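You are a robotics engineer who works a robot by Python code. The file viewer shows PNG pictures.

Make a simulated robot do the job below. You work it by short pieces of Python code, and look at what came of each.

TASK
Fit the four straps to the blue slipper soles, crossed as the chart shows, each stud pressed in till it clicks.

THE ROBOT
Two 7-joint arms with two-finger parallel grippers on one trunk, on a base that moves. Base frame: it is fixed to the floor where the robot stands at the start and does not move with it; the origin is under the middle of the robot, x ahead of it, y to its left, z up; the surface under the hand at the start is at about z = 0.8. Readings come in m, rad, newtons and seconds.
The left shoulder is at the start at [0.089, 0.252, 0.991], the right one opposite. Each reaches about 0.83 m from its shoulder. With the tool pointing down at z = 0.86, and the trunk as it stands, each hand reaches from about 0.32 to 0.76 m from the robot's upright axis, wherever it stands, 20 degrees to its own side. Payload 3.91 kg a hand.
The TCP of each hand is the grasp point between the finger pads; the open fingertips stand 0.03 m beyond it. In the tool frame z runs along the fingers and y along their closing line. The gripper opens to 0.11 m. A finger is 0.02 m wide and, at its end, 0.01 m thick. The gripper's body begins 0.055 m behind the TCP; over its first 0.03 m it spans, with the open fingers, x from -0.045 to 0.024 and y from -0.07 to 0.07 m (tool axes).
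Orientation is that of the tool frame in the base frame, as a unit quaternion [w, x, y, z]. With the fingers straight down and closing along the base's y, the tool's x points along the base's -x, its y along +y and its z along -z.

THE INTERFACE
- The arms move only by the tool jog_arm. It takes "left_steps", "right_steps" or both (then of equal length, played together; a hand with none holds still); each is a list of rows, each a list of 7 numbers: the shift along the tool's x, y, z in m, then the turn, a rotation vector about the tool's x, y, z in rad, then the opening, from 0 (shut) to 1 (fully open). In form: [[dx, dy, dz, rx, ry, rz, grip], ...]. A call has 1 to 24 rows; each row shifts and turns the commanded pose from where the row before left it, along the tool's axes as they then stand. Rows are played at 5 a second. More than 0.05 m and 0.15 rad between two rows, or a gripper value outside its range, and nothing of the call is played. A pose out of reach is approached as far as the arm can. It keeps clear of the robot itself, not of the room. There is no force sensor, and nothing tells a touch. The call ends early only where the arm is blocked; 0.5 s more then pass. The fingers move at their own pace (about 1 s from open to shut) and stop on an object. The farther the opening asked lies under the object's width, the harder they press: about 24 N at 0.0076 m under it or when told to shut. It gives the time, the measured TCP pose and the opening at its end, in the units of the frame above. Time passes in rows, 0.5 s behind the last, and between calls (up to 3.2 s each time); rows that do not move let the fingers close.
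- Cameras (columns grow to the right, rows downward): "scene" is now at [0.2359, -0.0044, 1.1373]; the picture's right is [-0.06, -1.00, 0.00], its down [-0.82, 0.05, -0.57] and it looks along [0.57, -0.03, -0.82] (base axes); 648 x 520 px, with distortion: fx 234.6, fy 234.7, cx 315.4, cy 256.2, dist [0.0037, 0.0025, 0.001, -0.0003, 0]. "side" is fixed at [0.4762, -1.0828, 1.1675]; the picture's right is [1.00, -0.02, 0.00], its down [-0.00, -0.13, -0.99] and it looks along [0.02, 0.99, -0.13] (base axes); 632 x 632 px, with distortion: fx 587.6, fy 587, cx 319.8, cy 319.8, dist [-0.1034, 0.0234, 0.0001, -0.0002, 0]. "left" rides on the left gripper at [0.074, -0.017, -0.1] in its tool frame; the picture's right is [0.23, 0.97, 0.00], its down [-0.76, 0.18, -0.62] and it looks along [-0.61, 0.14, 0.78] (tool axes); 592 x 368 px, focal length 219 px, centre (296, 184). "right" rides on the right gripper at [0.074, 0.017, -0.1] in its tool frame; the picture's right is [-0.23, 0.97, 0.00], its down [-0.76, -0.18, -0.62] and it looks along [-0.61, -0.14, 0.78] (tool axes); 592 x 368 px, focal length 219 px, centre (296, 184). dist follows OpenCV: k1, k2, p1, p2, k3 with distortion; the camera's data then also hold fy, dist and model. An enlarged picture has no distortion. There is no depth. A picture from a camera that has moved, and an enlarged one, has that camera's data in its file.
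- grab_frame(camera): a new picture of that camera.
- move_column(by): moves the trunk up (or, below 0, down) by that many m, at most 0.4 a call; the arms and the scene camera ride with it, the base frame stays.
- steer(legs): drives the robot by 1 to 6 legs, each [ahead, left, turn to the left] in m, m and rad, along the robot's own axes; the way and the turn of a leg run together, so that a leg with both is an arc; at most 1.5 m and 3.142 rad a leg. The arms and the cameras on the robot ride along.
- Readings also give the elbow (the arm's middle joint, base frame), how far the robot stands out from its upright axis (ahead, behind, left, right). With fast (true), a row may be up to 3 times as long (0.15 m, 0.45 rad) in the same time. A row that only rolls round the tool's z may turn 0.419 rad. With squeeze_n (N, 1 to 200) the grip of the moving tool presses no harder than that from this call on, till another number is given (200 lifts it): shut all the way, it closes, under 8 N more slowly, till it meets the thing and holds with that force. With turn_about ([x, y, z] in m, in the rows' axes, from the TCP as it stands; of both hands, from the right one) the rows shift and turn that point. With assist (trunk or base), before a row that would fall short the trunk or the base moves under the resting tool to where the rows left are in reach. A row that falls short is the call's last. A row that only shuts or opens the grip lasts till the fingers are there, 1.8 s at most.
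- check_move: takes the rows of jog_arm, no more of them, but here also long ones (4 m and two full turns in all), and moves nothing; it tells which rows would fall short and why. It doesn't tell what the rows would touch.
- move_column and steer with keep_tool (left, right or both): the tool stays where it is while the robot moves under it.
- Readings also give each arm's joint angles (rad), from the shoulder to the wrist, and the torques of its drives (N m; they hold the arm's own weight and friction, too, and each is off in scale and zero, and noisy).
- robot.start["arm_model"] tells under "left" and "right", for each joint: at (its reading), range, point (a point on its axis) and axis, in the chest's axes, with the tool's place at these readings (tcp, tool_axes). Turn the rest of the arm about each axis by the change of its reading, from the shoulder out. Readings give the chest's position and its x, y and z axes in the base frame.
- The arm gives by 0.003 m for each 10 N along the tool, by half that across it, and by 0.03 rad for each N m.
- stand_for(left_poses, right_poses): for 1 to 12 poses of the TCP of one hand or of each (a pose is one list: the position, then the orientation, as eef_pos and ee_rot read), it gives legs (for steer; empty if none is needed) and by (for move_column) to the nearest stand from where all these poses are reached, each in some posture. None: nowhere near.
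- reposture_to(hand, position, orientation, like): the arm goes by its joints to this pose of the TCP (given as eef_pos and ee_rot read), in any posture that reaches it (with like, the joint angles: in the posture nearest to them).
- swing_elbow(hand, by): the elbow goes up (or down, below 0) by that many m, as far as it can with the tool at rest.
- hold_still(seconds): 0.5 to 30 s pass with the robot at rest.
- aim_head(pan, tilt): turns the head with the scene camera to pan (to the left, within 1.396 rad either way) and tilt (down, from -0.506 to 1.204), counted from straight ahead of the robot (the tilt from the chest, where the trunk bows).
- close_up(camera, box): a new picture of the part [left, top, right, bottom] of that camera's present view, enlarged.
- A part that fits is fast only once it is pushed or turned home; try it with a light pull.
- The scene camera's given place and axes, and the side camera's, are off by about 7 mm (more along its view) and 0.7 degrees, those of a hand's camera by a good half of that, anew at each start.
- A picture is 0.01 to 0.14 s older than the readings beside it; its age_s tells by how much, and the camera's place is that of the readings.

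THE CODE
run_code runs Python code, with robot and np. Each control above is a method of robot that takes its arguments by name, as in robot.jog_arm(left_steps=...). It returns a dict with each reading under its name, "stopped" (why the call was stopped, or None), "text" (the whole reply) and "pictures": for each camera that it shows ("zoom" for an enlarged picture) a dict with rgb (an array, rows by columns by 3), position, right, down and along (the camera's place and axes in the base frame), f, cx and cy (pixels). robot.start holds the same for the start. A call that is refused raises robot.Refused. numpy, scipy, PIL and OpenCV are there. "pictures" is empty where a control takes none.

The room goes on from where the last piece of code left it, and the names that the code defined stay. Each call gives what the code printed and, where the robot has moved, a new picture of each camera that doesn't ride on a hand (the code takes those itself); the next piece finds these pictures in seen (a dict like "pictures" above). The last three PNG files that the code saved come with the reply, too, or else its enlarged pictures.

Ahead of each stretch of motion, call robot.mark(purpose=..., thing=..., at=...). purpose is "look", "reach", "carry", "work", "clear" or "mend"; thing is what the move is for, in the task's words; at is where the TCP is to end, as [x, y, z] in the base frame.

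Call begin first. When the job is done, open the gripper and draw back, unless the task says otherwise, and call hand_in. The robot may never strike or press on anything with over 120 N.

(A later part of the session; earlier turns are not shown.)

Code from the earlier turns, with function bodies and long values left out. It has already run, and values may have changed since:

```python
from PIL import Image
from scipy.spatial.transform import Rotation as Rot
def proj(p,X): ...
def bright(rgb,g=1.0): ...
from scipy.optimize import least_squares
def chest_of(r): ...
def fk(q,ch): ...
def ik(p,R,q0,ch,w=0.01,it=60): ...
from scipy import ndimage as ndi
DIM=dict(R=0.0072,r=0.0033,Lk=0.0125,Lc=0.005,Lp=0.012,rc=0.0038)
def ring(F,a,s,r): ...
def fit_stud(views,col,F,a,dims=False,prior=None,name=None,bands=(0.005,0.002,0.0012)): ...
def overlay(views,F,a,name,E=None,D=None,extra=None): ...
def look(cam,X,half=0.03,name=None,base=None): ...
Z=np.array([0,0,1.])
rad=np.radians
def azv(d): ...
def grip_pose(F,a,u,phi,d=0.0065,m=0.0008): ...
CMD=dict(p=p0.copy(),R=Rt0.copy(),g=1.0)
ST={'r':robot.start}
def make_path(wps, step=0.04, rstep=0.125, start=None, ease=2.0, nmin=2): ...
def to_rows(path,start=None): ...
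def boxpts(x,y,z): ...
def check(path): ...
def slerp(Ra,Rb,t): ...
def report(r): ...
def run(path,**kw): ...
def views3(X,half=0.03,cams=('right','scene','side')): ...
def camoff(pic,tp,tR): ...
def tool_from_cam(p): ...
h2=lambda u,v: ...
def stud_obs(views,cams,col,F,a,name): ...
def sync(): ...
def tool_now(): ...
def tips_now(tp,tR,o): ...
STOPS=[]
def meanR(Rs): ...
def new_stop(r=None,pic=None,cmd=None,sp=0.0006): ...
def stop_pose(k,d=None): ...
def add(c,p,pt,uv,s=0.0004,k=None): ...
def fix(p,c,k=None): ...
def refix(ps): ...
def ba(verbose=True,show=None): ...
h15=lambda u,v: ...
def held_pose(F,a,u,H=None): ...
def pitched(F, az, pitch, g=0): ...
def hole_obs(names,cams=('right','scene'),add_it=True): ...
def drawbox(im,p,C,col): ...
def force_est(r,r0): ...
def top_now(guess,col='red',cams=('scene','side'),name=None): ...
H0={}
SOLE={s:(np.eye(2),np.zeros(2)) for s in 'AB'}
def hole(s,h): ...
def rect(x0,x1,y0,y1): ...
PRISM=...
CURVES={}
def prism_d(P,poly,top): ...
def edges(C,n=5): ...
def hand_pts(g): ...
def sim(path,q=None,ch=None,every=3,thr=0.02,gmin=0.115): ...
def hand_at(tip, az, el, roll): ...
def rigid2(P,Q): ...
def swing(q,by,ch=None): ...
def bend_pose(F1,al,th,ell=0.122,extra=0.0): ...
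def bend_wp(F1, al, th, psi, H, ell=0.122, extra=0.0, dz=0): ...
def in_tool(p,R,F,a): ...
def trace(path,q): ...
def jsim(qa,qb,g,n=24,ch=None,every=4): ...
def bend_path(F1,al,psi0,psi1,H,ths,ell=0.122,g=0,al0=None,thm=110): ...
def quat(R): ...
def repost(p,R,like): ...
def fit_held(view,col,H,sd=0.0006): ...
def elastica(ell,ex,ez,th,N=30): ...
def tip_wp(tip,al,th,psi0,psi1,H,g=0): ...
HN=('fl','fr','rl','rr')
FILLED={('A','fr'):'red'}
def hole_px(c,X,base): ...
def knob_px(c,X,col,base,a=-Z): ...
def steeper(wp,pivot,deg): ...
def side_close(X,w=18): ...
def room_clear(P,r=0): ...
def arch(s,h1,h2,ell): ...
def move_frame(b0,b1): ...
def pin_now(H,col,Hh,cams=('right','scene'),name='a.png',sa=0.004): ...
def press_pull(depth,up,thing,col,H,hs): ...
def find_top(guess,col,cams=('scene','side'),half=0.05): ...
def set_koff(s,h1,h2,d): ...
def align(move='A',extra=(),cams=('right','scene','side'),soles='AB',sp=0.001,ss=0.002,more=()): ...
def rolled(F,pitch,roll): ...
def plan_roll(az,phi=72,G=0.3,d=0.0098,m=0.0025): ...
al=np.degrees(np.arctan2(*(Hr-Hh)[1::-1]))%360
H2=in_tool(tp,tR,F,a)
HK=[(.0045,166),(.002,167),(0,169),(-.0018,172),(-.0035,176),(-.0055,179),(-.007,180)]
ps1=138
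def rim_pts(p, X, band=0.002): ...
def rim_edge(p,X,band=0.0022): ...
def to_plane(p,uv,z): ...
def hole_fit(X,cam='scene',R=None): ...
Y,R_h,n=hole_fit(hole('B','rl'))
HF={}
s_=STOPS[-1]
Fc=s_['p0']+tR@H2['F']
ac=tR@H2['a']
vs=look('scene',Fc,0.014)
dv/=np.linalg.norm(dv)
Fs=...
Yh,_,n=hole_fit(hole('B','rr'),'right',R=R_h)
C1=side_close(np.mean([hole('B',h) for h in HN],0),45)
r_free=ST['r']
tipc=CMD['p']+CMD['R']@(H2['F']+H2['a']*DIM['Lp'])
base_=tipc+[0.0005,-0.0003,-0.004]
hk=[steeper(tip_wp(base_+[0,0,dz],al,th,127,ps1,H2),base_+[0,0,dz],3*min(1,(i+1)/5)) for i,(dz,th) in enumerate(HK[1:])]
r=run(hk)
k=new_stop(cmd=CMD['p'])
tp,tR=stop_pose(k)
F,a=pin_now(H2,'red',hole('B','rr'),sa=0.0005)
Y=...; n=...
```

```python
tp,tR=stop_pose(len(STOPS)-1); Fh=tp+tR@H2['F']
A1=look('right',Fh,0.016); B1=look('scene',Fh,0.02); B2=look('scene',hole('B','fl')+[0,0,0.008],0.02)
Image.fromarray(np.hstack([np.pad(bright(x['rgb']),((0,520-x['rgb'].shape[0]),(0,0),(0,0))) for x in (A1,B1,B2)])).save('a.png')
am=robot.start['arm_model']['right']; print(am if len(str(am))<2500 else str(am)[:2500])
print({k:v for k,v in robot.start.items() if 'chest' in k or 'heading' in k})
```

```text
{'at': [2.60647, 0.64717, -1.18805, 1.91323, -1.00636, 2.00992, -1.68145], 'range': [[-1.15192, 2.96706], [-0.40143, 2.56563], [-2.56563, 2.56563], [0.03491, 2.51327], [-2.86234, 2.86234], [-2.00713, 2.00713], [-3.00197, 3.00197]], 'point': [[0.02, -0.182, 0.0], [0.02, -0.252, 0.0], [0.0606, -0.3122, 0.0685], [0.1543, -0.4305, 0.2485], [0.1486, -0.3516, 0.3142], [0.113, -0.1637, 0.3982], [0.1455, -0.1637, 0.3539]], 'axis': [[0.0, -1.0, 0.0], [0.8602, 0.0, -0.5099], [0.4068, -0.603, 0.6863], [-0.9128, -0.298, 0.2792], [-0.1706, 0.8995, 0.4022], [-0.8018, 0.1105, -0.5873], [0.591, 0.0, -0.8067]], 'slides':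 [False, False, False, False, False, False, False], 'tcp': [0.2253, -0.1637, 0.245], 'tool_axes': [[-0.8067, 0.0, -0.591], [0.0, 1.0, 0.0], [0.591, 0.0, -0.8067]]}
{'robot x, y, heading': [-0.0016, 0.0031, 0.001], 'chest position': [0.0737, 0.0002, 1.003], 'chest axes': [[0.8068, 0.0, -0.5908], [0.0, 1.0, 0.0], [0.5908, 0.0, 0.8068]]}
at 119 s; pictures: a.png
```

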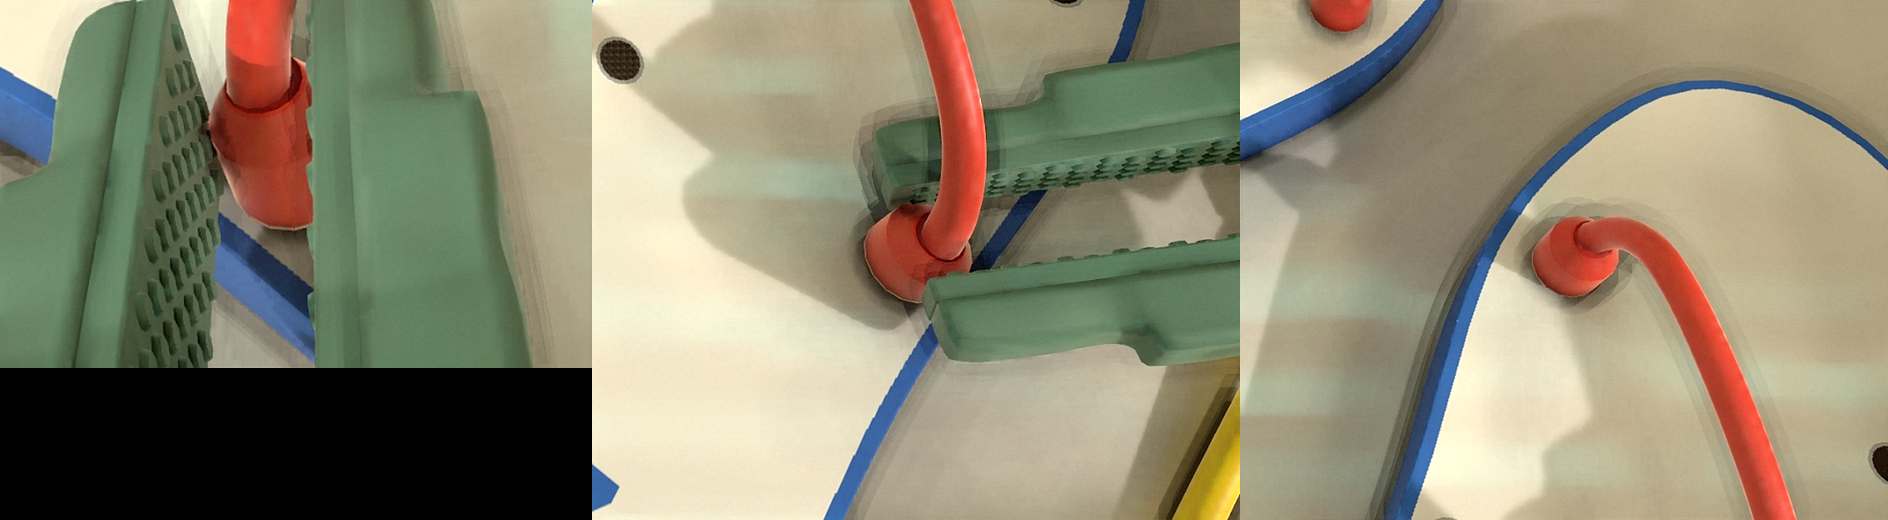

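```python
FILLED[('B','rr')]='red'; CURVES['redB']=arch('B','fl','rr',0.122)
bnow=np.array(ST['r']['robot x, y, heading']); chn=chest_of(ST['r']); qn=np.array(ST['r']['right_joint angles'])
def leg_pose(b,leg,f=1.0):
    a_,l_,t_=np.array(leg)*f
    d=np.array([a_,l_]) if abs(t_)<1e-6 else np.array([[np.sin(t_),-(1-np.cos(t_))],[1-np.cos(t_),np.sin(t_)]])@np.array([a_,l_])/t_
    c,s=np.cos(b[2]),np.sin(b[2]); return np.r_[b[:2]+np.array([[c,-s],[s,c]])@d,b[2]+t_]
def leg_to(b,b1): return least_squares(lambda x:leg_pose(b,x)-b1,[0,0,b1[2]-b[2]+1e-4]).x
def chest_at(b): Q,t=move_frame(bnow,b); return Q@chn[0]+t,Q@chn[1]
print(leg_pose(np.zeros(3),[0.078,-0.081,0.575]), leg_to(bnow,np.zeros(3)), np.round(chest_at(np.zeros(3))[0],4))
FY=np.array([0.518,-0.044,0.807]); aY=np.array([1.,0,0])
pk,Rk=grip_pose(FY,aY,Z,63,0.0063,0.001); HY=in_tool(pk,Rk,FY,aY); print(pk,HY)
p0=CMD['p']+[0,0,-0.005]; R0=CMD['R']
for b1 in (np.zeros(3),np.array([-0.03,0,0])):
  ch1=chest_at(b1); leg=leg_to(bnow,b1)
  for f in (0.35,0.6):
    Rm=slerp(R0,Rk,f); tipm=np.array([0.485,-0.025,0.865]); pm=tipm-0.03*Rm[:,2]
    p1=make_path([(p0-0.024*R0[:,2]+[0,0,0.003],R0,0.3),(pm,Rm,0.3)],rstep=0.149,start=(p0,R0,0.3),ease=1.2); print('b1',b1,'f',f,'rows',len(p1))
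    q=sim(p1,qn,chn,every=99)
    for t in np.linspace(0,1,13)[1:]:
        q,e=ik(pm,Rm,q,chest_at(leg_pose(bnow,leg,t)))
    print('  after base',np.round(q,2),np.round(fk(q,ch1)[2][[3,5]],2).tolist(),round(e,4))
    p2=make_path([(pk-0.03*Rk[:,2],Rk,0.3),(pk,Rk,0.3)],rstep=0.149,start=(pm,Rm,0.3),ease=1.2); print('  rows',len(p2)); q=sim(p2,q,ch1,every=99)
```

```text
[ 0.09642528 -0.05479586  0.575     ] [-0.07646349  0.07716667 -0.575     ] [ 0.074  -0.0044  1.003 ]
[ 0.49447022 -0.044       0.8319701 ] {'F': array([-0.009629  ,  0.        ,  0.03293082]), 'a': array([-0.89100652,  0.        ,  0.4539905 ])}
b1 [0. 0. 0.] f 0.35 rows 7
0 [ 0.465 -0.005  0.849] [ 1.88  1.33 -1.49  2.32 -0.6   0.85 -1.4 ] el [ 0.57 -0.43  0.96] wr [ 0.6  -0.12  0.92] 
6 [ 0.499 -0.036  0.889] [ 2.19  1.29 -1.37  2.35 -0.97  1.27 -1.09] el [ 0.58 -0.41  1.  ] wr [ 0.59 -0.11  1.04] 
{('finger', 'soleB'): (0.011, 0), ('finger', 'redB'): (0.004, 0), ('body', 'Y2'): (0.014, 0), ('wrist', 'insole'): (0.033, 0), ('fore', 'band'): (0.023, 0)}
  after base [ 2.2   0.39 -1.42  1.45 -0.96  1.59 -1.59] [[0.41, -0.36, 1.0], [0.59, -0.11, 1.04]] 0.0
  rows 10
0 [ 0.497 -0.037  0.889] [ 2.22  0.4  -1.43  1.48 -1.    1.58 -1.59] el [ 0.41 -0.36  1.  ] wr [ 0.58 -0.1   1.05] 
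9 [ 0.494 -0.044  0.832] [ 2.41  0.37 -1.75  2.06 -1.92  1.45 -1.41] el [ 0.41 -0.35  1.05] wr [ 0.41 -0.04  1.  ] 
{('finger', 'table'): (0.001, 9), ('finger', 'soleB'): (0.019, 9), ('body', 'redB'): (0.019, 9), ('finger', 'Y2'): (0.01, 9)}
b1 [0. 0. 0.] f 0.6 rows 10
0 [ 0.466 -0.005  0.849] [ 1.88  1.33 -1.49  2.32 -0.6   0.85 -1.4 ] el [ 0.57 -0.43  0.96] wr [ 0.6  -0.12  0.92] 
9 [ 0.489 -0.031  0.894] [ 2.36  1.09 -1.38  2.47 -1.22  1.47 -0.89] el [ 0.61 -0.36  1.02] wr [ 0.52 -0.07  1.08] 
{('finger', 'soleB'): (0.011, 0), ('finger', 'redB'): (0.004, 0), ('body', 'Y2'): (0.014, 0), ('wrist', 'insole'): (0.033, 0), ('fore', 'band'): (0.023, 0)}
  after base [ 2.3   0.38 -1.44  1.68 -1.27  1.57 -1.55] [[0.41, -0.35, 1.03], [0.52, -0.07, 1.08]] 0.0
  rows 7
0 [ 0.488 -0.032  0.894] [ 2.32  0.39 -1.45  1.71 -1.31  1.56 -1.55] el [ 0.41 -0.35  1.03] wr [ 0.51 -0.07  1.08] 
6 [ 0.494 -0.044  0.832] [ 2.37  0.37 -1.71  2.06 -1.94  1.49 -1.43] el [ 0.41 -0.35  1.04] wr [ 0.41 -0.04  1.  ] 
{('finger', 'table'): (0.001, 6), ('body', 'redB'): (0.019, 6), ('finger', 'soleB'): (0.019, 6), ('finger', 'Y2'): (0.01, 6)}
b1 [-0.03  0.    0.  ] f 0.35 rows 7
0 [ 0.465 -0.005  0.849] [ 1.88  1.33 -1.49  2.32 -0.6   0.85 -1.4 ] el [ 0.57 -0.43  0.96] wr [ 0.6  -0.12  0.92] 
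6 [ 0.499 -0.036  0.889] [ 2.19  1.29 -1.37  2.35 -0.97  1.27 -1.09] el [ 0.58 -0.41  1.  ] wr [ 0.59 -0.11  1.04] 
{('finger', 'soleB'): (0.011, 0), ('finger', 'redB'): (0.004, 0), ('body', 'Y2'): (0.014, 0), ('wrist', 'insole'): (0.033, 0), ('fore', 'band'): (0.023, 0)}
  after base [ 2.21  0.34 -1.42  1.29 -0.97  1.65 -1.68] [[0.38, -0.34, 1.0], [0.59, -0.11, 1.04]] 0.0
  rows 10
0 [ 0.497 -0.037  0.889] [ 2.23  0.34 -1.43  1.32 -1.01  1.63 -1.68] el [ 0.38 -0.34  1.  ] wr [ 0.58 -0.1   1.05] 
9 [ 0.494 -0.044  0.832] [ 2.4   0.36 -1.75  1.96 -1.92  1.42 -1.5 ] el [ 0.38 -0.35  1.05] wr [ 0.41 -0.04  1.  ] 
{('finger', 'table'): (0.001, 9), ('finger', 'soleB'): (0.019, 9), ('body', 'redB'): (0.019, 9), ('finger', 'Y2'): (0.01, 9)}
b1 [-0.03  0.    0.  ] f 0.6 rows 10
0 [ 0.466 -0.005  0.849] [ 1.88  1.33 -1.49  2.32 -0.6   0.85 -1.4 ] el [ 0.57 -0.43  0.96] wr [ 0.6  -0.12  0.92] 
9 [ 0.489 -0.031  0.894] [ 2.36  1.09 -1.38  2.47 -1.22  1.47 -0.89] el [ 0.61 -0.36  1.02] wr [ 0.52 -0.07  1.08] 
{('finger', 'soleB'): (0.011, 0), ('finger', 'redB'): (0.004, 0), ('body', 'Y2'): (0.014, 0), ('wrist', 'insole'): (0.033, 0), ('fore', 'band'): (0.023, 0)}
  after base [ 2.3   0.35 -1.44  1.55 -1.28  1.59 -1.64] [[0.38, -0.34, 1.03], [0.52, -0.07, 1.08]] 0.0
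  rows 7
0 [ 0.488 -0.032  0.894] [ 2.31  0.35 -1.45  1.58 -1.32  1.58 -1.64] el [ 0.38 -0.34  1.03] wr [ 0.51 -0.07  1.08] 
6 [ 0.494 -0.044  0.832] [ 2.36  0.37 -1.7   1.96 -1.94  1.46 -1.52] el [ 0.38 -0.35  1.04] wr [ 0.41 -0.04  1.  ] 
{('finger', 'table'): (0.001, 6), ('body', 'redB'): (0.019, 6), ('finger', 'soleB'): (0.019, 6), ('finger', 'Y2'): (0.01, 6)}
at 119 s; pictures: none, as the robot has not moved
```

```python
Hfr=hole('B','fr'); Hrl=hole('B','rl'); alY=np.degrees(np.arctan2(*(Hrl-Hfr)[1::-1])); print(alY,np.linalg.norm(Hrl-Hfr))
Y2save=PRISM.pop('Y2')
def carry_wps(FY,H,psi,Hh,top=0.021):
    # az = direction from the stud to its strap while lying (180); hand azimuth ends at psi
    w=[]
    for F_,az_,pit in ((FY+[0,0,0.018],180,6),(FY+[-0.002,0.008,0.05],180+(psi-180)*0.25,35),((FY+Hh)/2*[1,1,0]+[0,0,0.872],180+(psi-180)*0.65,68),(Hh+[0,0,top+0.016],psi+(180-psi)*0.05,88),(Hh+[0,0,top],psi,90)):
        c,s=np.cos(rad(pit)),np.sin(rad(pit)); h=azv(az_); w.append(held_pose(F_,-c*h-s*Z,c*Z-s*h,H)+(0,))
    return w
def roll_wps(p0,R0,Hh,Ft,at,az,G=0.3,phi=67,d=0.0085,m=0.002):
    z0=R0[:,2]; az0=np.degrees(np.arctan2(z0[1],z0[0])); pg,Rg=grip_pose(Ft,at,-azv(az),phi,d,m); tipg=pg+0.03*Rg[:,2]
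    w=[(p0-0.028*z0,R0,G)]
    for f,(dz,el,roll) in zip((0.25,0.5,0.75),((0.06,21,42),(0.115,9,90),(0.155,-5,138))):
        a_=az0+(az-az0)*f; w.append(hand_at(Hh-azv(a_)*0.028+[0,0,dz],a_,el,roll)+(G,))
    w.append(hand_at(tipg-azv(az)*0.026+[0,0,-0.004],az,-(90-phi)+4,179.5)+(G,))
    return w,(pg,Rg)
b1=np.zeros(3); ch1=chest_at(b1); qk=np.array([2.41,0.37,-1.75,2.06,-1.92,1.45,-1.41]); qk,_=ik(pk,Rk,qk,ch1)
for psi in (75,100):
    pc=make_path(carry_wps(FY,HY,psi,Hfr),rstep=0.149,start=(pk,Rk,0),ease=1.5); print('== psi',psi,'carry rows',len(pc))
    ps,Rs=held_pose(Hfr,-Z,-azv(psi),HY); q1=sim(pc+[(ps,Rs,0)],qk,ch1,every=6)
    for ps0 in (60,80):
        FtY=Hfr+[0,0,0.195]; w,(pg,Rg)=roll_wps(ps,Rs,Hfr,FtY,Z,ps0)
        pa=make_path(w,rstep=0.149,start=(ps,Rs,0.3),ease=1.2); print(' ps0',ps0,'roll rows',len(pa)); q2=sim(pa+[(pg,Rg,0.3)],q1,ch1,every=8)
```

```text
143.7173228825795 0.08965662466446958
== psi 75 carry rows 19
0 [ 0.496 -0.044  0.842] [ 2.42  0.37 -1.72  2.02 -1.84  1.46 -1.46] el [ 0.4  -0.35  1.06] wr [ 0.42 -0.04  1.02] 
6 [ 0.513 -0.033  0.893] [ 2.39  0.3  -1.56  1.51 -1.2   1.62 -1.39] el [ 0.41 -0.33  1.05] wr [ 0.55 -0.05  1.08] 
12 [ 0.518 -0.026  0.903] [ 2.23  0.52 -1.45  1.59 -0.99  1.25 -0.93] el [ 0.39 -0.39  1.  ] wr [ 0.56 -0.14  1.05] 
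18 [ 0.501 -0.005  0.862] [ 2.18  0.74 -1.68  2.07 -1.71  0.37  0.07] el [ 0.36 -0.46  0.98] wr [ 0.46 -0.17  0.95] 
19 [ 0.501 -0.005  0.841] [ 2.14  0.73 -1.7   2.06 -1.76  0.34  0.07] el [ 0.36 -0.46  0.97] wr [ 0.46 -0.17  0.93] 
{('finger', 'table'): (0.01, 0), ('finger', 'soleB'): (0.001, 19), ('wrist', 'band'): (0.022, 19), ('fore', 'band'): (0.009, 19), ('body', 'insole'): (0.017, 19), ('wrist', 'insole'): (0.036, 19)}
 ps0 60 roll rows 24
0 [ 0.497 -0.019  0.848] [ 2.16  0.78 -1.71  2.09 -1.69  0.34  0.02] el [ 0.35 -0.47  0.98] wr [ 0.45 -0.18  0.93] 
8 [ 0.487 -0.034  0.909] [ 1.96  0.88 -1.39  2.22 -1.96  0.36  1.35] el [ 0.32 -0.49  0.94] wr [ 0.42 -0.21  0.96] 
16 [ 0.482 -0.033  0.963] [ 1.44  0.73 -0.82  2.3  -2.25  0.47  2.53] el [ 0.29 -0.46  0.83] wr [ 0.4  -0.2   0.96] 
24 [ 0.496 -0.     0.99 ] [ 1.08  0.25 -0.54  2.2  -2.21  0.42  2.93] el [ 0.26 -0.32  0.71] wr [ 0.41 -0.15  0.92] 
{('finger', 'soleB'): (0.008, 0), ('body', 'insole'): (0.018, 0), ('wrist', 'band'): (0.023, 0), ('fore', 'table'): (-0.074, 24), ('fore', 'band'): (0.017, 0), ('upper', 'table'): (-0.057, 18), ('fore', 'sandal'): (-0.069, 24), ('upper', 'sandal'): (-0.039, 16), ('fore', 'insole'): (-0.017, 24)}
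 ps0 80 roll rows 24
0 [ 0.497 -0.019  0.848] [ 2.16  0.78 -1.7   2.09 -1.7   0.34  0.02] el [ 0.35 -0.47  0.98] wr [ 0.45 -0.18  0.93] 
8 [ 0.494 -0.036  0.911] [ 2.12  0.88 -1.57  2.12 -1.2   0.26  0.65] el [ 0.32 -0.49  0.97] wr [ 0.45 -0.21  0.96] 
16 [ 0.496 -0.037  0.965] [ 1.9   0.88 -1.31  2.1  -0.58  0.2   1.12] el [ 0.31 -0.5   0.93] wr [ 0.46 -0.22  0.96] 
24 [ 0.503 -0.003  0.99 ] [ 1.53  0.62 -0.98  1.99 -0.12  0.26  1.35] el [ 0.32 -0.43  0.83] wr [ 0.47 -0.18  0.92] 
{('finger', 'soleB'): (0.007, 0), ('body', 'insole'): (0.018, 0), ('wrist', 'band'): (0.008, 24), ('fore', 'table'): (-0.031, 24), ('fore', 'band'): (-0.023, 24), ('upper', 'table'): (-0.028, 24), ('fore', 'insole'): (0.032, 24), ('fore', 'sandal'): (-0.059, 24), ('upper', 'sandal'): (-0.056, 24)}
== psi 100 carry rows 16
0 [ 0.496 -0.044  0.842] [ 2.42  0.37 -1.72  2.02 -1.84  1.46 -1.46] el [ 0.4  -0.35  1.06] wr [ 0.42 -0.04  1.02] 
6 [ 0.515 -0.032  0.896] [ 2.37  0.29 -1.55  1.43 -1.13  1.65 -1.48] el [ 0.41 -0.32  1.05] wr [ 0.56 -0.06  1.08] 
12 [ 0.518 -0.012  0.897] [ 2.13  0.49 -1.4   1.51 -0.85  1.24 -1.11] el [ 0.4  -0.39  0.97] wr [ 0.58 -0.15  1.01] 
16 [ 0.512 -0.005  0.841] [ 1.95  0.63 -1.41  1.72 -0.92  0.82 -1.01] el [ 0.37 -0.43  0.92] wr [ 0.54 -0.17  0.93] 
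{('finger', 'table'): (0.011, 0), ('finger', 'soleB'): (0.001, 16), ('fore', 'band'): (-0.002, 16), ('wrist', 'band'): (0.02, 16), ('body', 'insole'): (0.017, 16), ('wrist', 'insole'): (0.036, 16), ('fore', 'sandal'): (0.037, 16)}
 ps0 60 roll rows 25
0 [ 0.514 -0.02   0.848] [ 1.95  0.66 -1.4   1.72 -0.9   0.85 -1.03] el [ 0.36 -0.44  0.93] wr [ 0.54 -0.19  0.93] 
8 [ 0.504 -0.037  0.904] [ 2.09  0.83 -1.54  1.95 -0.68  0.47 -0.04] el [ 0.33 -0.48  0.96] wr [ 0.5  -0.22  0.96] 
16 [ 0.491 -0.036  0.959] [ 2.1   0.91 -1.55  2.17 -0.23  0.03  0.65] el [ 0.32 -0.5   0.97] wr [ 0.44 -0.22  0.96] 
24 [ 0.482 -0.024  0.988] [ 1.39  0.67 -0.9   2.29 -0.03 -0.27  1.06] el [ 0.29 -0.44  0.8 ] wr [ 0.39 -0.18  0.93] 
25 [ 0.496 -0.     0.99 ] [ 1.35  0.54 -0.88  2.2  -0.1  -0.22  1.04] el [ 0.3  -0.41  0.78] wr [ 0.41 -0.15  0.92] 
{('finger', 'soleB'): (0.009, 0), ('body', 'insole'): (0.018, 0), ('wrist', 'band'): (0.021, 0), ('fore', 'table'): (-0.075, 25), ('fore', 'sandal'): (-0.067, 25), ('fore', 'band'): (0.004, 0), ('upper', 'table'): (-0.072, 25), ('upper', 'sandal'): (-0.045, 25), ('fore', 'insole'): (0.014, 25)}
 ps0 80 roll rows 25
0 [ 0.514 -0.019  0.848] [ 1.95  0.66 -1.4   1.72 -0.9   0.85 -1.03] el [ 0.36 -0.44  0.93] wr [ 0.54 -0.19  0.93] 
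8 [ 0.51  -0.037  0.906] [ 2.06  0.79 -1.49  1.84 -0.59  0.65 -0.14] el [ 0.34 -0.47  0.96] wr [ 0.52 -0.22  0.96] 
16 [ 0.504 -0.038  0.96 ] [ 2.09  0.86 -1.52  1.97 -0.11  0.41  0.57] el [ 0.33 -0.49  0.97] wr [ 0.49 -0.23  0.96] 
24 [ 0.499 -0.029  0.988] [ 1.75  0.8  -1.23  2.04  0.46  0.29  0.88] el [ 0.32 -0.48  0.89] wr [ 0.47 -0.21  0.93] 
25 [ 0.503 -0.003  0.99 ] [ 1.68  0.69 -1.17  1.99  0.47  0.28  0.81] el [ 0.33 -0.45  0.86] wr [ 0.47 -0.18  0.92] 
{('finger', 'soleB'): (0.009, 0), ('body', 'insole'): (0.017, 0), ('wrist', 'band'): (0.008, 25), ('fore', 'table'): (0.006, 25), ('fore', 'sandal'): (-0.022, 25), ('fore', 'band'): (-0.018, 25), ('upper', 'table'): (0.009, 25), ('fore', 'insole'): (0.037, 25), ('upper', 'sandal'): (-0.019, 25)}
at 119 s; pictures: none, as the robot has not moved
```

```python
def solve_all(p,R,ch,zel,seeds=40,rng=np.random.default_rng(0)):
    out=[]
    for i in range(seeds):
        q0=np.array([2.2,0.6,-1.7,2.1,rng.uniform(-2.8,2.8),rng.uniform(-1.5,1.5),rng.uniform(-2.9,2.9)])
        q,e=ik(p,R,q0,ch)
        if e>1e-3: continue
        q=swing(q,zel-fk(q,ch)[2][3][2],ch)
        if abs(fk(q,ch)[2][3][2]-zel)>0.01 or np.linalg.norm(fk(q,ch)[0]-p)>1e-3: continue
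        if not any(np.abs(q-o).max()<0.15 for o in out): out.append(q)
    return out
for psi in (58,):
    pc=make_path(carry_wps(FY,HY,psi,Hfr),rstep=0.149,start=(pk,Rk,0),ease=1.5); print('== psi',psi,'carry rows',len(pc))
    ps,Rs=held_pose(Hfr,-Z,-azv(psi),HY); q1=sim(pc+[(ps,Rs,0)],qk,ch1,every=5)
for ps0 in (56,):
    pg,Rg=grip_pose(FtY,Z,-azv(ps0),67,0.0085,0.002); Hq=in_tool(pg,Rg,FtY,Z)
    for zel in (1.0,1.06):
        for q2 in solve_all(pg,Rg,ch1,zel,seeds=14):
            print('-- ps0',ps0,'zel',zel,np.round(q2,2))
            bw,tw=bend_path(Hfr,alY,ps0,55,Hq,[20,45,70,95,120,145,165],ell=0.163)
            bw.append(tip_wp(Hrl+[0,0,0.007],alY,183,ps0,55,Hq))
            pb=make_path(bw,rstep=0.149,start=(pg,Rg,0),ease=1.5); pe_,Re_=held_pose(Hrl,-Z,-azv(55),Hq)
            sim(pb+[(pe_,Re_,0)],q2,ch1,every=8)
```

```text
== psi 58 carry rows 20
0 [ 0.496 -0.044  0.842] [ 2.42  0.37 -1.72  2.02 -1.84  1.46 -1.46] el [ 0.4  -0.35  1.06] wr [ 0.42 -0.04  1.02] 
5 [ 0.511 -0.035  0.889] [ 2.41  0.31 -1.58  1.58 -1.28  1.6  -1.39] el [ 0.41 -0.33  1.06] wr [ 0.53 -0.04  1.08] 
10 [ 0.515 -0.03   0.901] [ 2.3   0.44 -1.48  1.55 -1.05  1.41 -0.98] el [ 0.4  -0.37  1.02] wr [ 0.56 -0.11  1.07] 
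15 [ 0.508 -0.014  0.897] [ 2.25  0.68 -1.54  1.95 -1.34  0.75 -0.26] el [ 0.37 -0.44  1.01] wr [ 0.49 -0.16  1.02] 
20 [ 0.494 -0.002  0.841] [ 1.98  0.71 -1.55  2.22 -2.53  0.67  0.87] el [ 0.36 -0.45  0.93] wr [ 0.4  -0.15  0.93] 
{('finger', 'table'): (0.011, 0), ('finger', 'soleB'): (0.001, 20), ('fore', 'band'): (0.029, 20), ('wrist', 'insole'): (0.036, 20)}
-- ps0 56 zel 1.0 [ 2.27  0.67 -1.91  2.23 -0.98 -0.89  2.36]
0 [0.491 0.003 0.99 ] [ 2.28  0.66 -1.92  2.24 -0.99 -0.88  2.33] el [ 0.37 -0.44  1.  ] wr [ 0.4  -0.14  0.92] 
8 [0.428 0.049 0.957] [ 2.61  0.51 -2.2   2.28 -1.06 -0.74  1.46] el [ 0.37 -0.4   1.09] wr [ 0.38 -0.13  0.93] 
16 [0.403 0.068 0.884] [ 2.95  0.08 -2.48  2.37 -0.62 -0.87  0.4 ] el [ 0.35 -0.26  1.2 ] wr [ 0.34 -0.1   0.94] 
23 [0.422 0.054 0.84 ] [ 2.87  0.02 -2.45  2.38 -0.21 -0.98 -0.58] el [ 0.37 -0.24  1.18] wr [ 0.32 -0.09  0.91] 
{('finger', 'table'): (0.019, 23), ('finger', 'redB'): (0.011, 23), ('fore', 'band'): (0.033, 0), ('body', 'soleB'): (0.004, 23), ('finger', 'soleB'): (0.002, 23), ('wrist', 'soleB'): (0.039, 23)}
-- ps0 56 zel 1.0 [ 2.27  0.67 -1.9   2.23  2.16  0.89 -0.78]
0 [0.491 0.003 0.99 ] [ 2.28  0.66 -1.91  2.24  2.15  0.88 -0.81] el [ 0.37 -0.44  1.  ] wr [ 0.4  -0.14  0.92] 
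8 [0.428 0.049 0.957] [ 2.6   0.51 -2.2   2.28  2.09  0.73 -1.69] el [ 0.37 -0.4   1.09] wr [ 0.38 -0.13  0.93] 
16 [0.403 0.068 0.884] [ 2.95  0.08 -2.48  2.37  2.53  0.87 -2.75] el [ 0.35 -0.27  1.2 ] wr [ 0.34 -0.1   0.94] 
18 [0.403 0.067 0.863] [ 2.95 -0.05 -2.55  2.35  2.56  0.98 -2.94] el [ 0.35 -0.22  1.2 ] wr [ 0.34 -0.1   0.92] ERR 0.015
19 [0.405 0.066 0.855] [ 2.95 -0.07 -2.55  2.3   2.53  0.9  -2.94] el [ 0.35 -0.22  1.2 ] wr [ 0.35 -0.09  0.92] ERR 0.037
20 [0.409 0.063 0.855] [ 2.95 -0.01 -2.55  2.23  2.39  0.74 -2.94] el [ 0.35 -0.24  1.2 ] wr [ 0.38 -0.09  0.93] ERR 0.060
21 [0.417 0.057 0.857] [ 2.95 -0.02 -2.55  2.18  2.39  0.68 -2.94] el [ 0.35 -0.23  1.2 ] wr [ 0.39 -0.08  0.93] ERR 0.082
22 [0.42  0.055 0.859] [ 2.95 -0.03 -2.55  2.16  2.39  0.66 -2.94] el [ 0.35 -0.23  1.2 ] wr [ 0.39 -0.08  0.93] ERR 0.089
23 [0.422 0.054 0.84 ] [ 2.95 -0.03 -2.55  2.16  2.39  0.63 -2.94] el [ 0.35 -0.23  1.2 ] wr [ 0.39 -0.08  0.93] ERR 0.080
{('finger', 'table'): (0.019, 23), ('finger', 'redB'): (0.011, 23), ('fore', 'band'): (0.033, 0), ('body', 'soleB'): (0.004, 23), ('finger', 'soleB'): (0.002, 23), ('wrist', 'soleB'): (0.039, 23)}
-- ps0 56 zel 1.06 [ 2.49  0.58 -2.16  2.24 -0.97 -1.07  2.51]
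0 [0.491 0.003 0.99 ] [ 2.5   0.57 -2.17  2.24 -0.99 -1.07  2.48] el [ 0.38 -0.42  1.06] wr [ 0.4  -0.14  0.92] 
8 [0.428 0.049 0.957] [ 2.8   0.35 -2.41  2.28 -1.07 -0.96  1.62] el [ 0.37 -0.35  1.15] wr [ 0.38 -0.13  0.93] 
16 [0.403 0.068 0.884] [ 2.95  0.08 -2.48  2.37 -0.62 -0.87  0.4 ] el [ 0.35 -0.26  1.2 ] wr [ 0.34 -0.1   0.94] 
23 [0.422 0.054 0.84 ] [ 2.87  0.02 -2.45  2.38 -0.21 -0.98 -0.58] el [ 0.37 -0.24  1.18] wr [ 0.32 -0.09  0.91] 
{('finger', 'table'): (0.019, 23), ('finger', 'redB'): (0.011, 23), ('fore', 'band'): (0.038, 0), ('body', 'soleB'): (0.004, 23), ('finger', 'soleB'): (0.002, 23), ('wrist', 'soleB'): (0.039, 23)}
-- ps0 56 zel 1.06 [ 2.5   0.57 -2.16  2.23  2.17  1.07 -0.63]
0 [0.491 0.003 0.99 ] [ 2.51  0.57 -2.17  2.24  2.15  1.07 -0.66] el [ 0.38 -0.41  1.06] wr [ 0.4  -0.14  0.92] 
8 [0.428 0.049 0.957] [ 2.8   0.35 -2.42  2.28  2.07  0.96 -1.52] el [ 0.37 -0.35  1.15] wr [ 0.38 -0.13  0.93] 
16 [0.403 0.068 0.884] [ 2.96  0.07 -2.48  2.37  2.52  0.87 -2.74] el [ 0.35 -0.26  1.2 ] wr [ 0.34 -0.1   0.94] 
18 [0.403 0.067 0.863] [ 2.96 -0.06 -2.55  2.35  2.56  0.98 -2.93] el [ 0.35 -0.22  1.2 ] wr [ 0.34 -0.1   0.92] ERR 0.015
19 [0.405 0.066 0.855] [ 2.96 -0.07 -2.55  2.3   2.53  0.9  -2.93] el [ 0.35 -0.22  1.2 ] wr [ 0.35 -0.09  0.92] ERR 0.037
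20 [0.409 0.063 0.855] [ 2.96 -0.01 -2.55  2.23  2.39  0.74 -2.93] el [ 0.35 -0.24  1.2 ] wr [ 0.38 -0.09  0.93] ERR 0.060
21 [0.417 0.057 0.857] [ 2.96 -0.03 -2.55  2.18  2.39  0.68 -2.93] el [ 0.35 -0.23  1.2 ] wr [ 0.39 -0.08  0.93] ERR 0.082
22 [0.42  0.055 0.859] [ 2.96 -0.03 -2.55  2.16  2.39  0.66 -2.93] el [ 0.35 -0.23  1.2 ] wr [ 0.39 -0.08  0.93] ERR 0.090
23 [0.422 0.054 0.84 ] [ 2.96 -0.03 -2.55  2.16  2.39  0.63 -2.93] el [ 0.35 -0.23  1.2 ] wr [ 0.39 -0.08  0.93] ERR 0.080
{('finger', 'table'): (0.019, 23), ('finger', 'redB'): (0.011, 23), ('fore', 'band'): (0.038, 0), ('body', 'soleB'): (0.004, 23), ('finger', 'soleB'): (0.002, 23), ('wrist', 'soleB'): (0.039, 23)}
at 119 s; pictures: none, as the robot has not moved
```

```python
qseed=np.array([2.27,0.67,-1.91,2.23,-0.98,-0.89,2.36])
for b1 in ([0,0,0],[-0.05,0,0],[-0.05,-0.03,0.1],[-0.09,0,0]):
  ch1=chest_at(np.array(b1,float))
  for ps0,ps1 in ((56,55),(45,55),(68,55)):
    pg,Rg=grip_pose(FtY,Z,-azv(ps0),67,0.0085,0.002); Hq=in_tool(pg,Rg,FtY,Z)
    for zel in (0.96,):
        q2,e=ik(pg,Rg,qseed,ch1); q2=swing(q2,zel-fk(q2,ch1)[2][3][2],ch1)
        bw,tw=bend_path(Hfr,alY,ps0,ps1,Hq,[20,45,70,95,120,145,165],ell=0.163)
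        bw.append(tip_wp(Hrl+[0,0,0.007],alY,183,ps0,ps1,Hq))
        pb=make_path(bw,rstep=0.149,start=(pg,Rg,0),ease=1.5); pe_,Re_=held_pose(Hrl,-Z,-azv(ps1),Hq)
        print('--',b1,ps0,np.round(q2,2),len(pb),'tw',round(tw))
        q3=sim(pb+[(pe_,Re_,0)],q2,ch1,every=0,thr=0.01); print('      end',np.round(q3,2),np.round(fk(q3,ch1)[2][3],2))
```

```text
-- [0, 0, 0] 56 [ 2.11  0.7  -1.74  2.24 -0.97 -0.78  2.26] 23 tw -4
{('fore', 'sandal'): (0.037, 0), ('fore', 'band'): (0.03, 0), ('body', 'soleB'): (0.004, 23), ('finger', 'soleB'): (0.002, 23), ('wrist', 'soleB'): (0.039, 23)}
      end [ 2.88  0.01 -2.45  2.38 -0.22 -0.98 -0.56] [ 0.36 -0.24  1.18]
-- [0, 0, 0] 45 [ 2.12  0.62 -1.76  2.3  -0.77 -1.04  2.  ] 23 tw 7
{('fore', 'sandal'): (0.038, 3), ('body', 'soleB'): (0.004, 23), ('finger', 'soleB'): (0.002, 23), ('wrist', 'soleB'): (0.039, 23)}
      end [ 2.87  0.01 -2.45  2.38 -0.22 -0.98 -0.57] [ 0.37 -0.24  1.18]
-- [0, 0, 0] 68 [ 2.1   0.74 -1.71  2.13 -1.36 -0.57  2.73] 23 tw -16
{('wrist', 'band'): (0.022, 0), ('fore', 'sandal'): (0.038, 0), ('fore', 'band'): (0.009, 0), ('body', 'soleB'): (0.004, 23), ('finger', 'soleB'): (0.002, 23), ('wrist', 'soleB'): (0.039, 23)}
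      end [ 2.87  0.02 -2.44  2.38 -0.21 -0.98 -0.58] [ 0.37 -0.24  1.18]
-- [-0.05, 0, 0] 56 [ 2.11  0.67 -1.7   2.06 -1.07 -0.68  2.42] 23 tw -4
{('fore', 'sandal'): (0.037, 0), ('fore', 'band'): (0.035, 0), ('body', 'soleB'): (0.004, 23), ('finger', 'soleB'): (0.002, 23), ('wrist', 'soleB'): (0.039, 23)}
      end [ 2.87  0.04 -2.5   2.23 -0.32 -0.84 -0.49] [ 0.32 -0.25  1.18]
-- [-0.05, 0, 0] 45 [ 2.11  0.61 -1.72  2.13 -0.82 -0.91  2.11] 23 tw 7
{('fore', 'sandal'): (0.037, 2), ('body', 'soleB'): (0.004, 23), ('finger', 'soleB'): (0.002, 23), ('wrist', 'soleB'): (0.039, 23)}
      end [ 2.87  0.03 -2.51  2.23 -0.32 -0.84 -0.48] [ 0.32 -0.25  1.18]
-- [-0.05, 0, 0] 68 [ 2.11  0.69 -1.68  1.94 -1.56 -0.54  2.99] 23 tw -16
{('wrist', 'band'): (0.022, 0), ('fore', 'sandal'): (0.038, 0), ('fore', 'band'): (0.013, 0), ('body', 'soleB'): (0.004, 23), ('finger', 'soleB'): (0.002, 23), ('wrist', 'soleB'): (0.039, 23)}
      end [ 2.88  0.02 -2.51  2.23 -0.33 -0.84 -0.46] [ 0.32 -0.25  1.18]
-- [-0.05, -0.03, 0.1] 56 [ 2.11  0.72 -1.71  2.13 -0.97 -0.75  2.3 ] 23 tw -4
{('fore', 'sandal'): (0.037, 0), ('fore', 'band'): (0.031, 0), ('body', 'soleB'): (0.004, 23), ('finger', 'soleB'): (0.002, 23), ('wrist', 'soleB'): (0.039, 23)}
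      end [ 2.87  0.05 -2.51  2.27 -0.22 -0.91 -0.52] [ 0.34 -0.25  1.18]
-- [-0.05, -0.03, 0.1] 45 [ 2.11  0.65 -1.72  2.19 -0.77 -1.    2.02] 23 tw 7
{('fore', 'sandal'): (0.037, 2), ('body', 'soleB'): (0.004, 23), ('finger', 'soleB'): (0.002, 23), ('wrist', 'soleB'): (0.039, 23)}
      end [ 2.85  0.07 -2.49  2.27 -0.2  -0.9  -0.56] [ 0.34 -0.25  1.17]
-- [-0.05, -0.03, 0.1] 68 [ 2.1   0.76 -1.68  2.02 -1.39 -0.56  2.79] 23 tw -16
{('wrist', 'band'): (0.022, 0), ('fore', 'sandal'): (0.038, 0), ('fore', 'band'): (0.01, 0), ('body', 'soleB'): (0.004, 23), ('finger', 'soleB'): (0.002, 23), ('wrist', 'soleB'): (0.039, 23)}
      end [ 2.88  0.04 -2.51  2.27 -0.22 -0.91 -0.51] [ 0.34 -0.25  1.18]
-- [-0.09, 0, 0] 56 [ 2.11  0.63 -1.68  1.91 -1.19 -0.62  2.58] 23 tw -4
{('fore', 'sandal'): (0.037, 0), ('fore', 'band'): (0.039, 0), ('body', 'soleB'): (0.004, 23), ('finger', 'soleB'): (0.002, 23), ('wrist', 'soleB'): (0.039, 23)}
      end [ 2.86  0.03 -2.55  2.1  -0.42 -0.74 -0.38] [ 0.28 -0.25  1.17]
-- [-0.09, 0, 0] 45 [ 2.12  0.59 -1.71  1.99 -0.87 -0.82  2.21] 23 tw 7
{('fore', 'sandal'): (0.037, 3), ('body', 'soleB'): (0.004, 23), ('finger', 'soleB'): (0.002, 23), ('wrist', 'soleB'): (0.039, 23)}
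      end [ 2.85  0.04 -2.54  2.1  -0.41 -0.73 -0.4 ] [ 0.28 -0.25  1.17]
-- [-0.09, 0, 0] 68 [ 2.1   0.64 -1.67  1.78  1.41  0.54  0.06] 23 tw -16
{('wrist', 'band'): (0.022, 0), ('fore', 'sandal'): (0.038, 0), ('fore', 'band'): (0.015, 0), ('body', 'soleB'): (0.004, 23), ('finger', 'soleB'): (0.002, 23), ('wrist', 'soleB'): (0.039, 23)}
      end [ 2.28  0.48 -1.9   2.1   0.19 -0.64 -1.62] [ 0.31 -0.38  1.  ]
at 119 s; pictures: none, as the robot has not moved
```

```python
PRISM['Y2']=Y2save
Rm=slerp(R0,Rk,0.35); tipm=np.array([0.487,-0.028,0.868]); pm=tipm-0.03*Rm[:,2]
p1=make_path([(p0-0.024*R0[:,2]+[0,0,0.003],R0,0.26),(pm,Rm,0.28)],rstep=0.149,start=(p0,R0,0.26),ease=1.2); sim(p1,every=0)
robot.mark(purpose="clear",thing="red strap",at=[float(x) for x in pm])
r=run([(p0+[0,0,0.002],R0,0),(p0,R0,0),(p0,R0,0.26)]+p1)
bnow=np.array(r['robot x, y, heading']); chn=chest_of(r)
b1=np.array([-0.02,-0.01,0.0]); leg=leg_to(bnow,b1); print(np.round(leg,3))
k=new_stop(cmd=CMD['p']); tp,tR=align('B',cams=('scene','side'))
Image.fromarray(bright(look('scene',np.mean([hole('B',h) for h in HN],0),0.07)['rgb'])).save('a.png')
```

```text
{('finger', 'soleB'): (0.011, 0), ('finger', 'redB'): (0.003, 0), ('body', 'Y2'): (0.014, 0), ('wrist', 'insole'): (0.033, 0), ('fore', 'band'): (0.023, 0)}
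t 121.6 stopped None pos [0.5012, -0.0399, 0.8919] err mm [ 0.5 -0.5 -0.2] rot err [-0.004  0.003 -0.002] open 0.0308
 q [2.173, 1.302, -1.351, 2.346, -0.967, 1.281, -1.107] elbow [0.5771, -0.4171, 0.9954] tau [9.6, -0.59, 6.65, -1.35, 0.58, -0.4, -0.07] chest [0.1565, -0.0137, 1.0047]
[-0.099  0.073 -0.575]
used (sigmas) [('scene', 'Afr', [0.6, -1.2]), ('scene', 'Arl', [0.7, -2.1]), ('scene', 'Arr', [0.8, -1.7]), ('scene', 'Bfl', [0.1, -0.2]), ('scene', 'Bfr', [0.5, -0.3]), ('scene', 'Brl', [-0.2, 0.4]), ('scene', 'Brr', [-0.2, -0.5]), ('side', 'Brr', [-0.3, -0.3])] []
stop corr [0. 0. 0. 0. 0. 0.] sole shift [-1.2  0.6 -0.5] {'B': ([-2.2, -0.1], -0.6)}
at 122 s; pictures: scene, side, a.png
```

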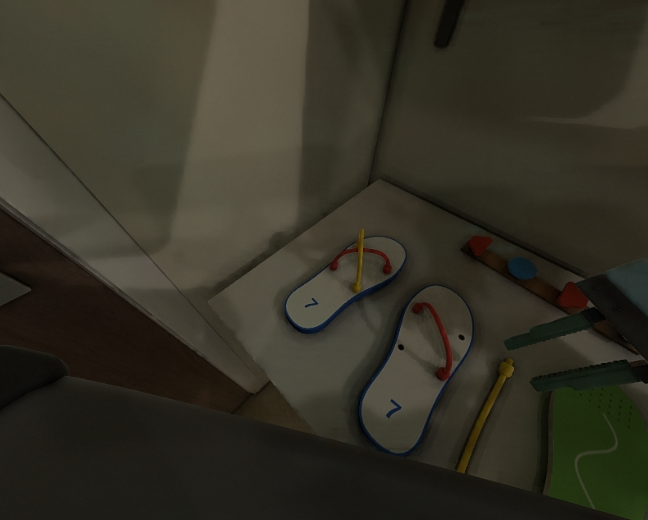

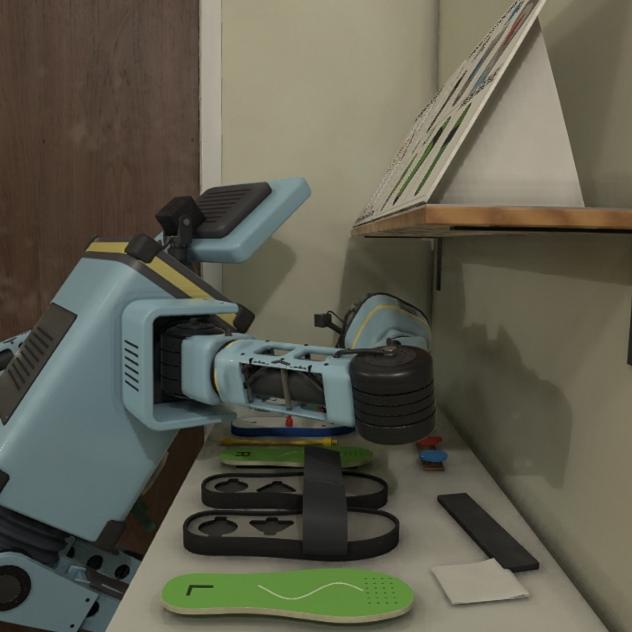

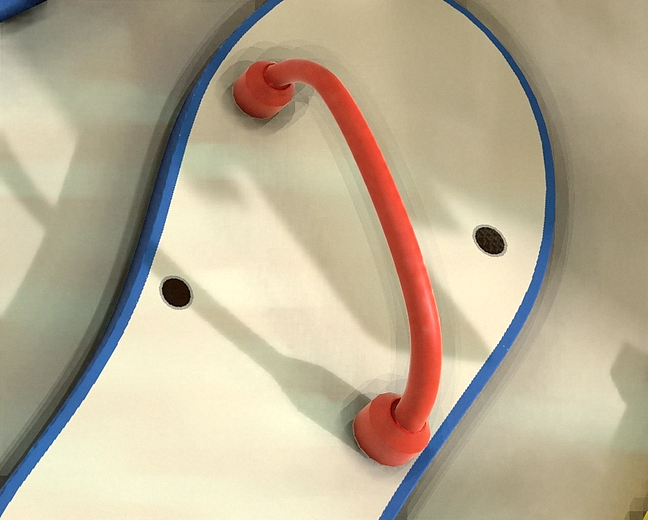

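```python
robot.mark(purpose="reach",thing="yellow strap",at=[float(x) for x in pm])
r=robot.steer(legs=[[float(x) for x in leg]],keep_tool='right'); ST['r']=r
print(r['text'][:1200])
```

```text
time_s: 126.7
left_eef_pos: [0.1063, 0.1852, 0.5616]
left_ee_rot: [0.281, 0.07, 0.955, -0.065]
left_opening: 0.1098
left_joint angles: [-0.712, 0.124, -0.157, 2.423, -0.052, -0.499, 0.009]
left_joint torques: [-6.71, 0.34, -0.53, 6.63, 0.08, 0.77, 0.02]
left_elbow: [-0.245, 0.2771, 0.8884]
right_eef_pos: [0.4998, -0.0383, 0.8898]
right_ee_rot: [-0.279, 0.208, 0.927, 0.142]
right_opening: 0.0308
right_joint angles: [2.217, 0.347, -1.436, 1.33, -0.956, 1.62, -1.655]
right_joint torques: [19.95, 0.07, 8.22, 0.25, 0.6, -0.24, -0.07]
right_elbow: [0.3986, -0.3486, 1.003]
trunk travel left (down, up): [-0.252, 0.262]
robot x, y, heading: [-0.016, -0.0122, 0.004]
stands out: [0.669, 0.321, 0.345, 0.409]
chest position: [0.0536, -0.0112, 1.0059]
chest axes: [[0.808, 0.0012, -0.5892], [-0.0016, 1.0, -0.0001], [0.5892, 0.001, 0.808]]
head pan, tilt: [0.201, 0.902]
at 127 s; pictures: scene, side
```

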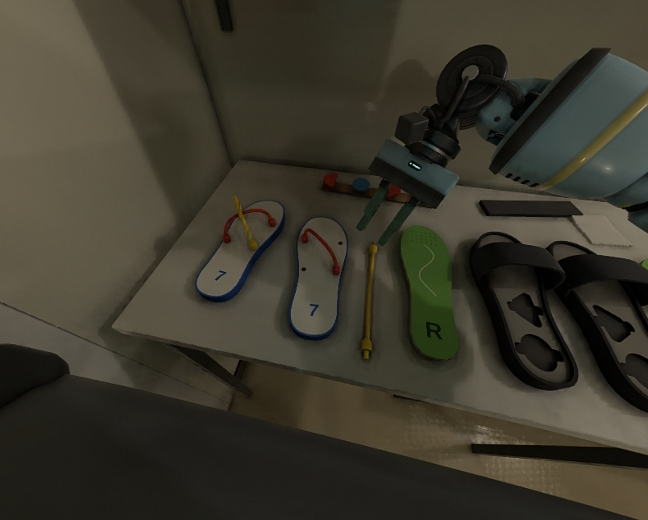

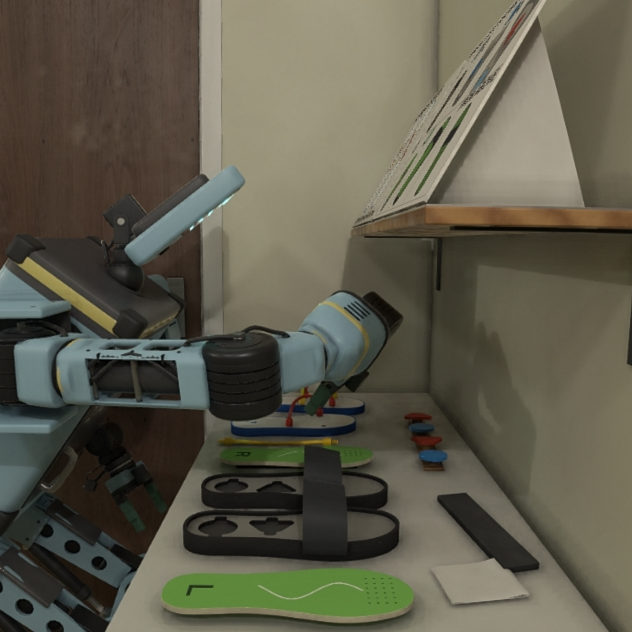

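```python
bnow=np.array(r['robot x, y, heading']); chn=chest_of(r)
k=new_stop(); tp,tR=align('B'); 
print('pe',np.round(STOPS[k]['pe'],4),'pc',np.round(STOPS[k]['pc'],4),'old cmd',np.round(CMD['p'],4),'rot diff',np.round(Rot.from_matrix(tR@CMD['R'].T).as_rotvec(),4))
VY=views3(FY,0.022,('right','scene','side'))
FY,aY=fit_stud(VY,'yellow',FY,aY,name='a.png',bands=(0.005,0.002,0.0012)); print(np.round(FY,4),np.round(aY,3))
```

```text
used (sigmas) [('right', 'Afl', [1.9, 1.3]), ('right', 'Afr', [0.7, 1.1]), ('right', 'Bfl', [-0.4, 0.5]), ('right', 'Bfr', [-0.5, -0.9]), ('right', 'Brl', [-0.5, -0.5]), ('right', 'Brr', [0.2, 0.6]), ('scene', 'Afr', [0.0, -1.4]), ('scene', 'Arl', [-0.2, -2.1]), ('scene', 'Arr', [0.0, -1.7]), ('scene', 'Bfl', [-0.0, -0.4]), ('scene', 'Bfr', [-0.1, -0.5]), ('scene', 'Brl', [0.2, -0.6]), ('scene', 'Brr', [0.1, -0.3]), ('side', 'Afr', [1.6, -0.3]), ('side', 'Arl', [1.3, -1.1]), ('side', 'Arr', [1.8, -0.5]), ('side', 'Bfl', [0.3, -0.7]), ('side', 'Brr', [-0.0, -0.2])] []
stop corr [ 0.5 -0.4  1.4  0.7 -0.2 -1.9] sole shift [ 0.  -0.1  0. ] {'B': ([-2.2, -0.2], -0.5)}
pe [ 0.4998 -0.0383  0.8898] pc [ 0.4996 -0.039   0.8917] old cmd [ 0.5007 -0.0394  0.8921] rot diff [-0.0001  0.0001 -0.0011]
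[ 0.5182 -0.0427  0.8066] [ 1.    -0.016  0.015]
at 127 s; pictures: a.png
```

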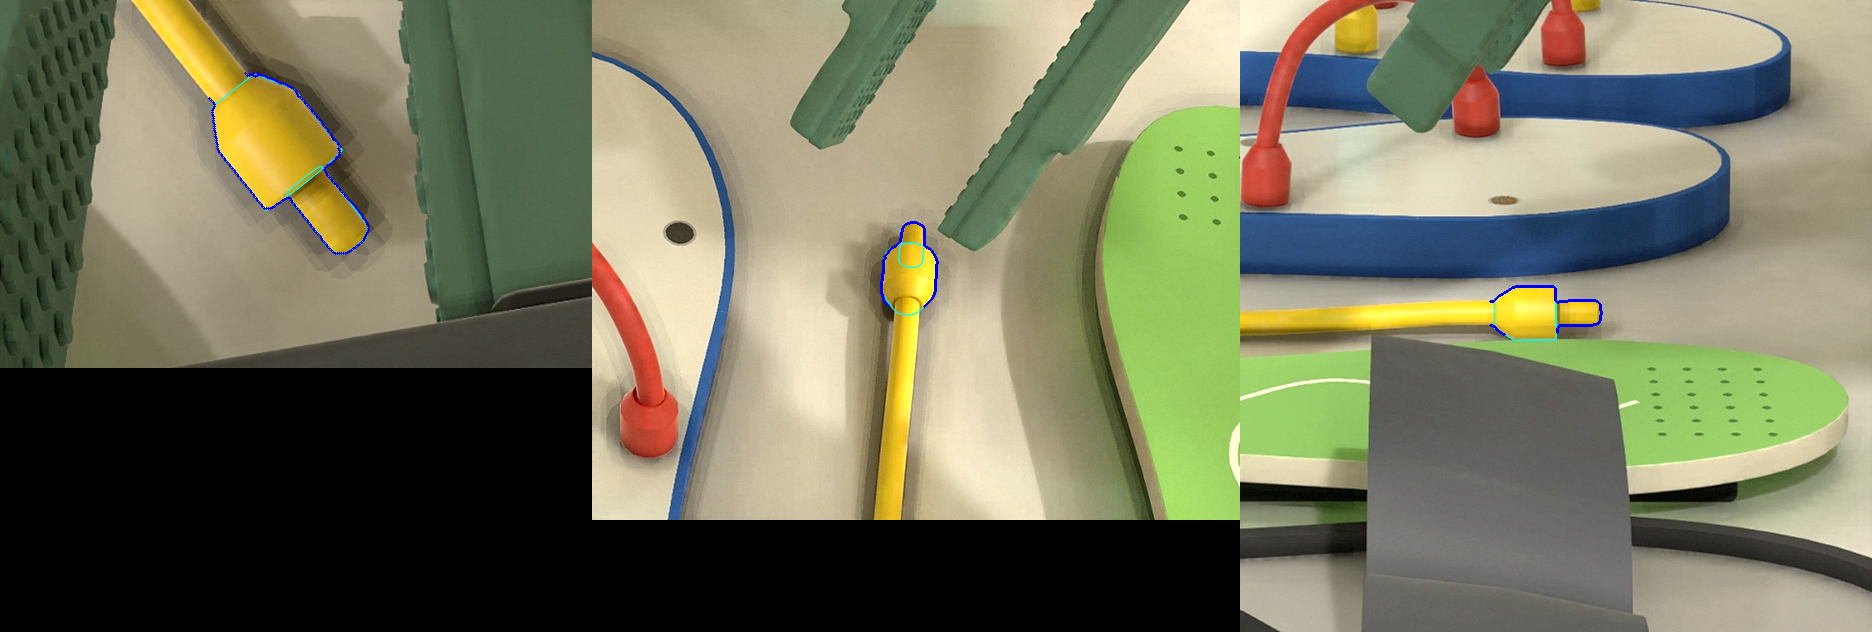

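```python
CMD['g']=0.28
aYh=aY*[1,1,0]; aYh/=np.linalg.norm(aYh)
pk,Rk=grip_pose(FY,aYh,Z,63,0.0063,0.001); HY=in_tool(pk,Rk,FY,aYh)
ppre=pk+[0,0,0.016]
p2=make_path([(pk+[-0.002,0,0.038],slerp(CMD['R'],Rk,0.8),0.28),(ppre,Rk,0.28)],rstep=0.149,ease=1.3); print(len(p2)); sim(p2,every=3,thr=0.03)
robot.mark(purpose="reach",thing="yellow strap",at=[float(x) for x in pk])
r=run(p2)
k=new_stop(cmd=CMD['p']); tp,tR=align('B')
Vz=views3(FY,0.022,('right','scene','side'))
F,a=fit_stud(Vz,'yellow',FY,aY,name='a.png',bands=(0.002,0.0012)); print(np.round(F,4),np.round(a,3),'tool-cmd',np.round((tp-CMD['p'])*1000,1))
Hh_=fit_held(Vz[0],'yellow',in_tool(tp,tR,FY,aY),sd=0.0003); print('hand cam only',np.round((tp+tR@Hh_['F']-FY)*1000,1))
```

```text
10
0 [ 0.5   -0.04   0.892] [ 2.23  0.35 -1.44  1.35 -0.99  1.61 -1.66] el [ 0.39 -0.35  1.01] wr [ 0.58 -0.11  1.05] 
3 [ 0.494 -0.041  0.886] [ 2.33  0.37 -1.52  1.58 -1.25  1.53 -1.64] el [ 0.39 -0.36  1.04] wr [ 0.52 -0.08  1.07] 
6 [ 0.493 -0.042  0.873] [ 2.41  0.37 -1.62  1.81 -1.56  1.46 -1.56] el [ 0.38 -0.36  1.06] wr [ 0.46 -0.05  1.06] 
9 [ 0.495 -0.042  0.848] [ 2.44  0.34 -1.75  1.97 -1.87  1.43 -1.45] el [ 0.39 -0.34  1.07] wr [ 0.41 -0.04  1.02] 
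{('finger', 'table'): (0.016, 9), ('finger', 'insole'): (0.027, 9), ('finger', 'soleB'): (0.022, 8), ('finger', 'Y2'): (0.007, 9)}
t 129.1 stopped None pos [0.4936, -0.0415, 0.8475] err mm [-1.1  0.8 -0.1] rot err [-0.001  0.001  0.001] open 0.0308
 q [2.436, 0.339, -1.738, 1.97, -1.873, 1.445, -1.457] elbow [0.3827, -0.3418, 1.0603] tau [16.67, -0.13, 8.01, -1.78, -0.36, 0.07, -0.09] chest [0.0538, -0.012, 1.0044]
used (sigmas) [('right', 'Bfl', [0.4, 0.6]), ('right', 'Brr', [-0.1, -0.6]), ('scene', 'Afl', [-0.0, -2.5]), ('scene', 'Afr', [0.2, -1.5]), ('scene', 'Arl', [-0.2, -2.1]), ('scene', 'Arr', [0.1, -1.7]), ('scene', 'Bfl', [0.0, -0.0]), ('scene', 'Bfr', [0.1, -0.7]), ('scene', 'Brl', [0.1, 0.0]), ('scene', 'Brr', [0.2, 0.0]), ('side', 'Afl', [2.6, -1.5]), ('side', 'Afr', [1.5, -0.3]), ('side', 'Brr', [-0.6, -0.3])] []
stop corr [-0.7  0.5  0.3  0.2 -0.   0. ] sole shift [-0.3  0.  -0.1] {'B': ([-2.5, -0.2], -0.6)}
[ 0.5183 -0.0423  0.8063] [ 0.999 -0.001  0.036] tool-cmd [-1.4  1.1  0.4]
hand cam only [ 0.2  0.4 -0.4]
at 129 s; pictures: scene, side, a.png
```

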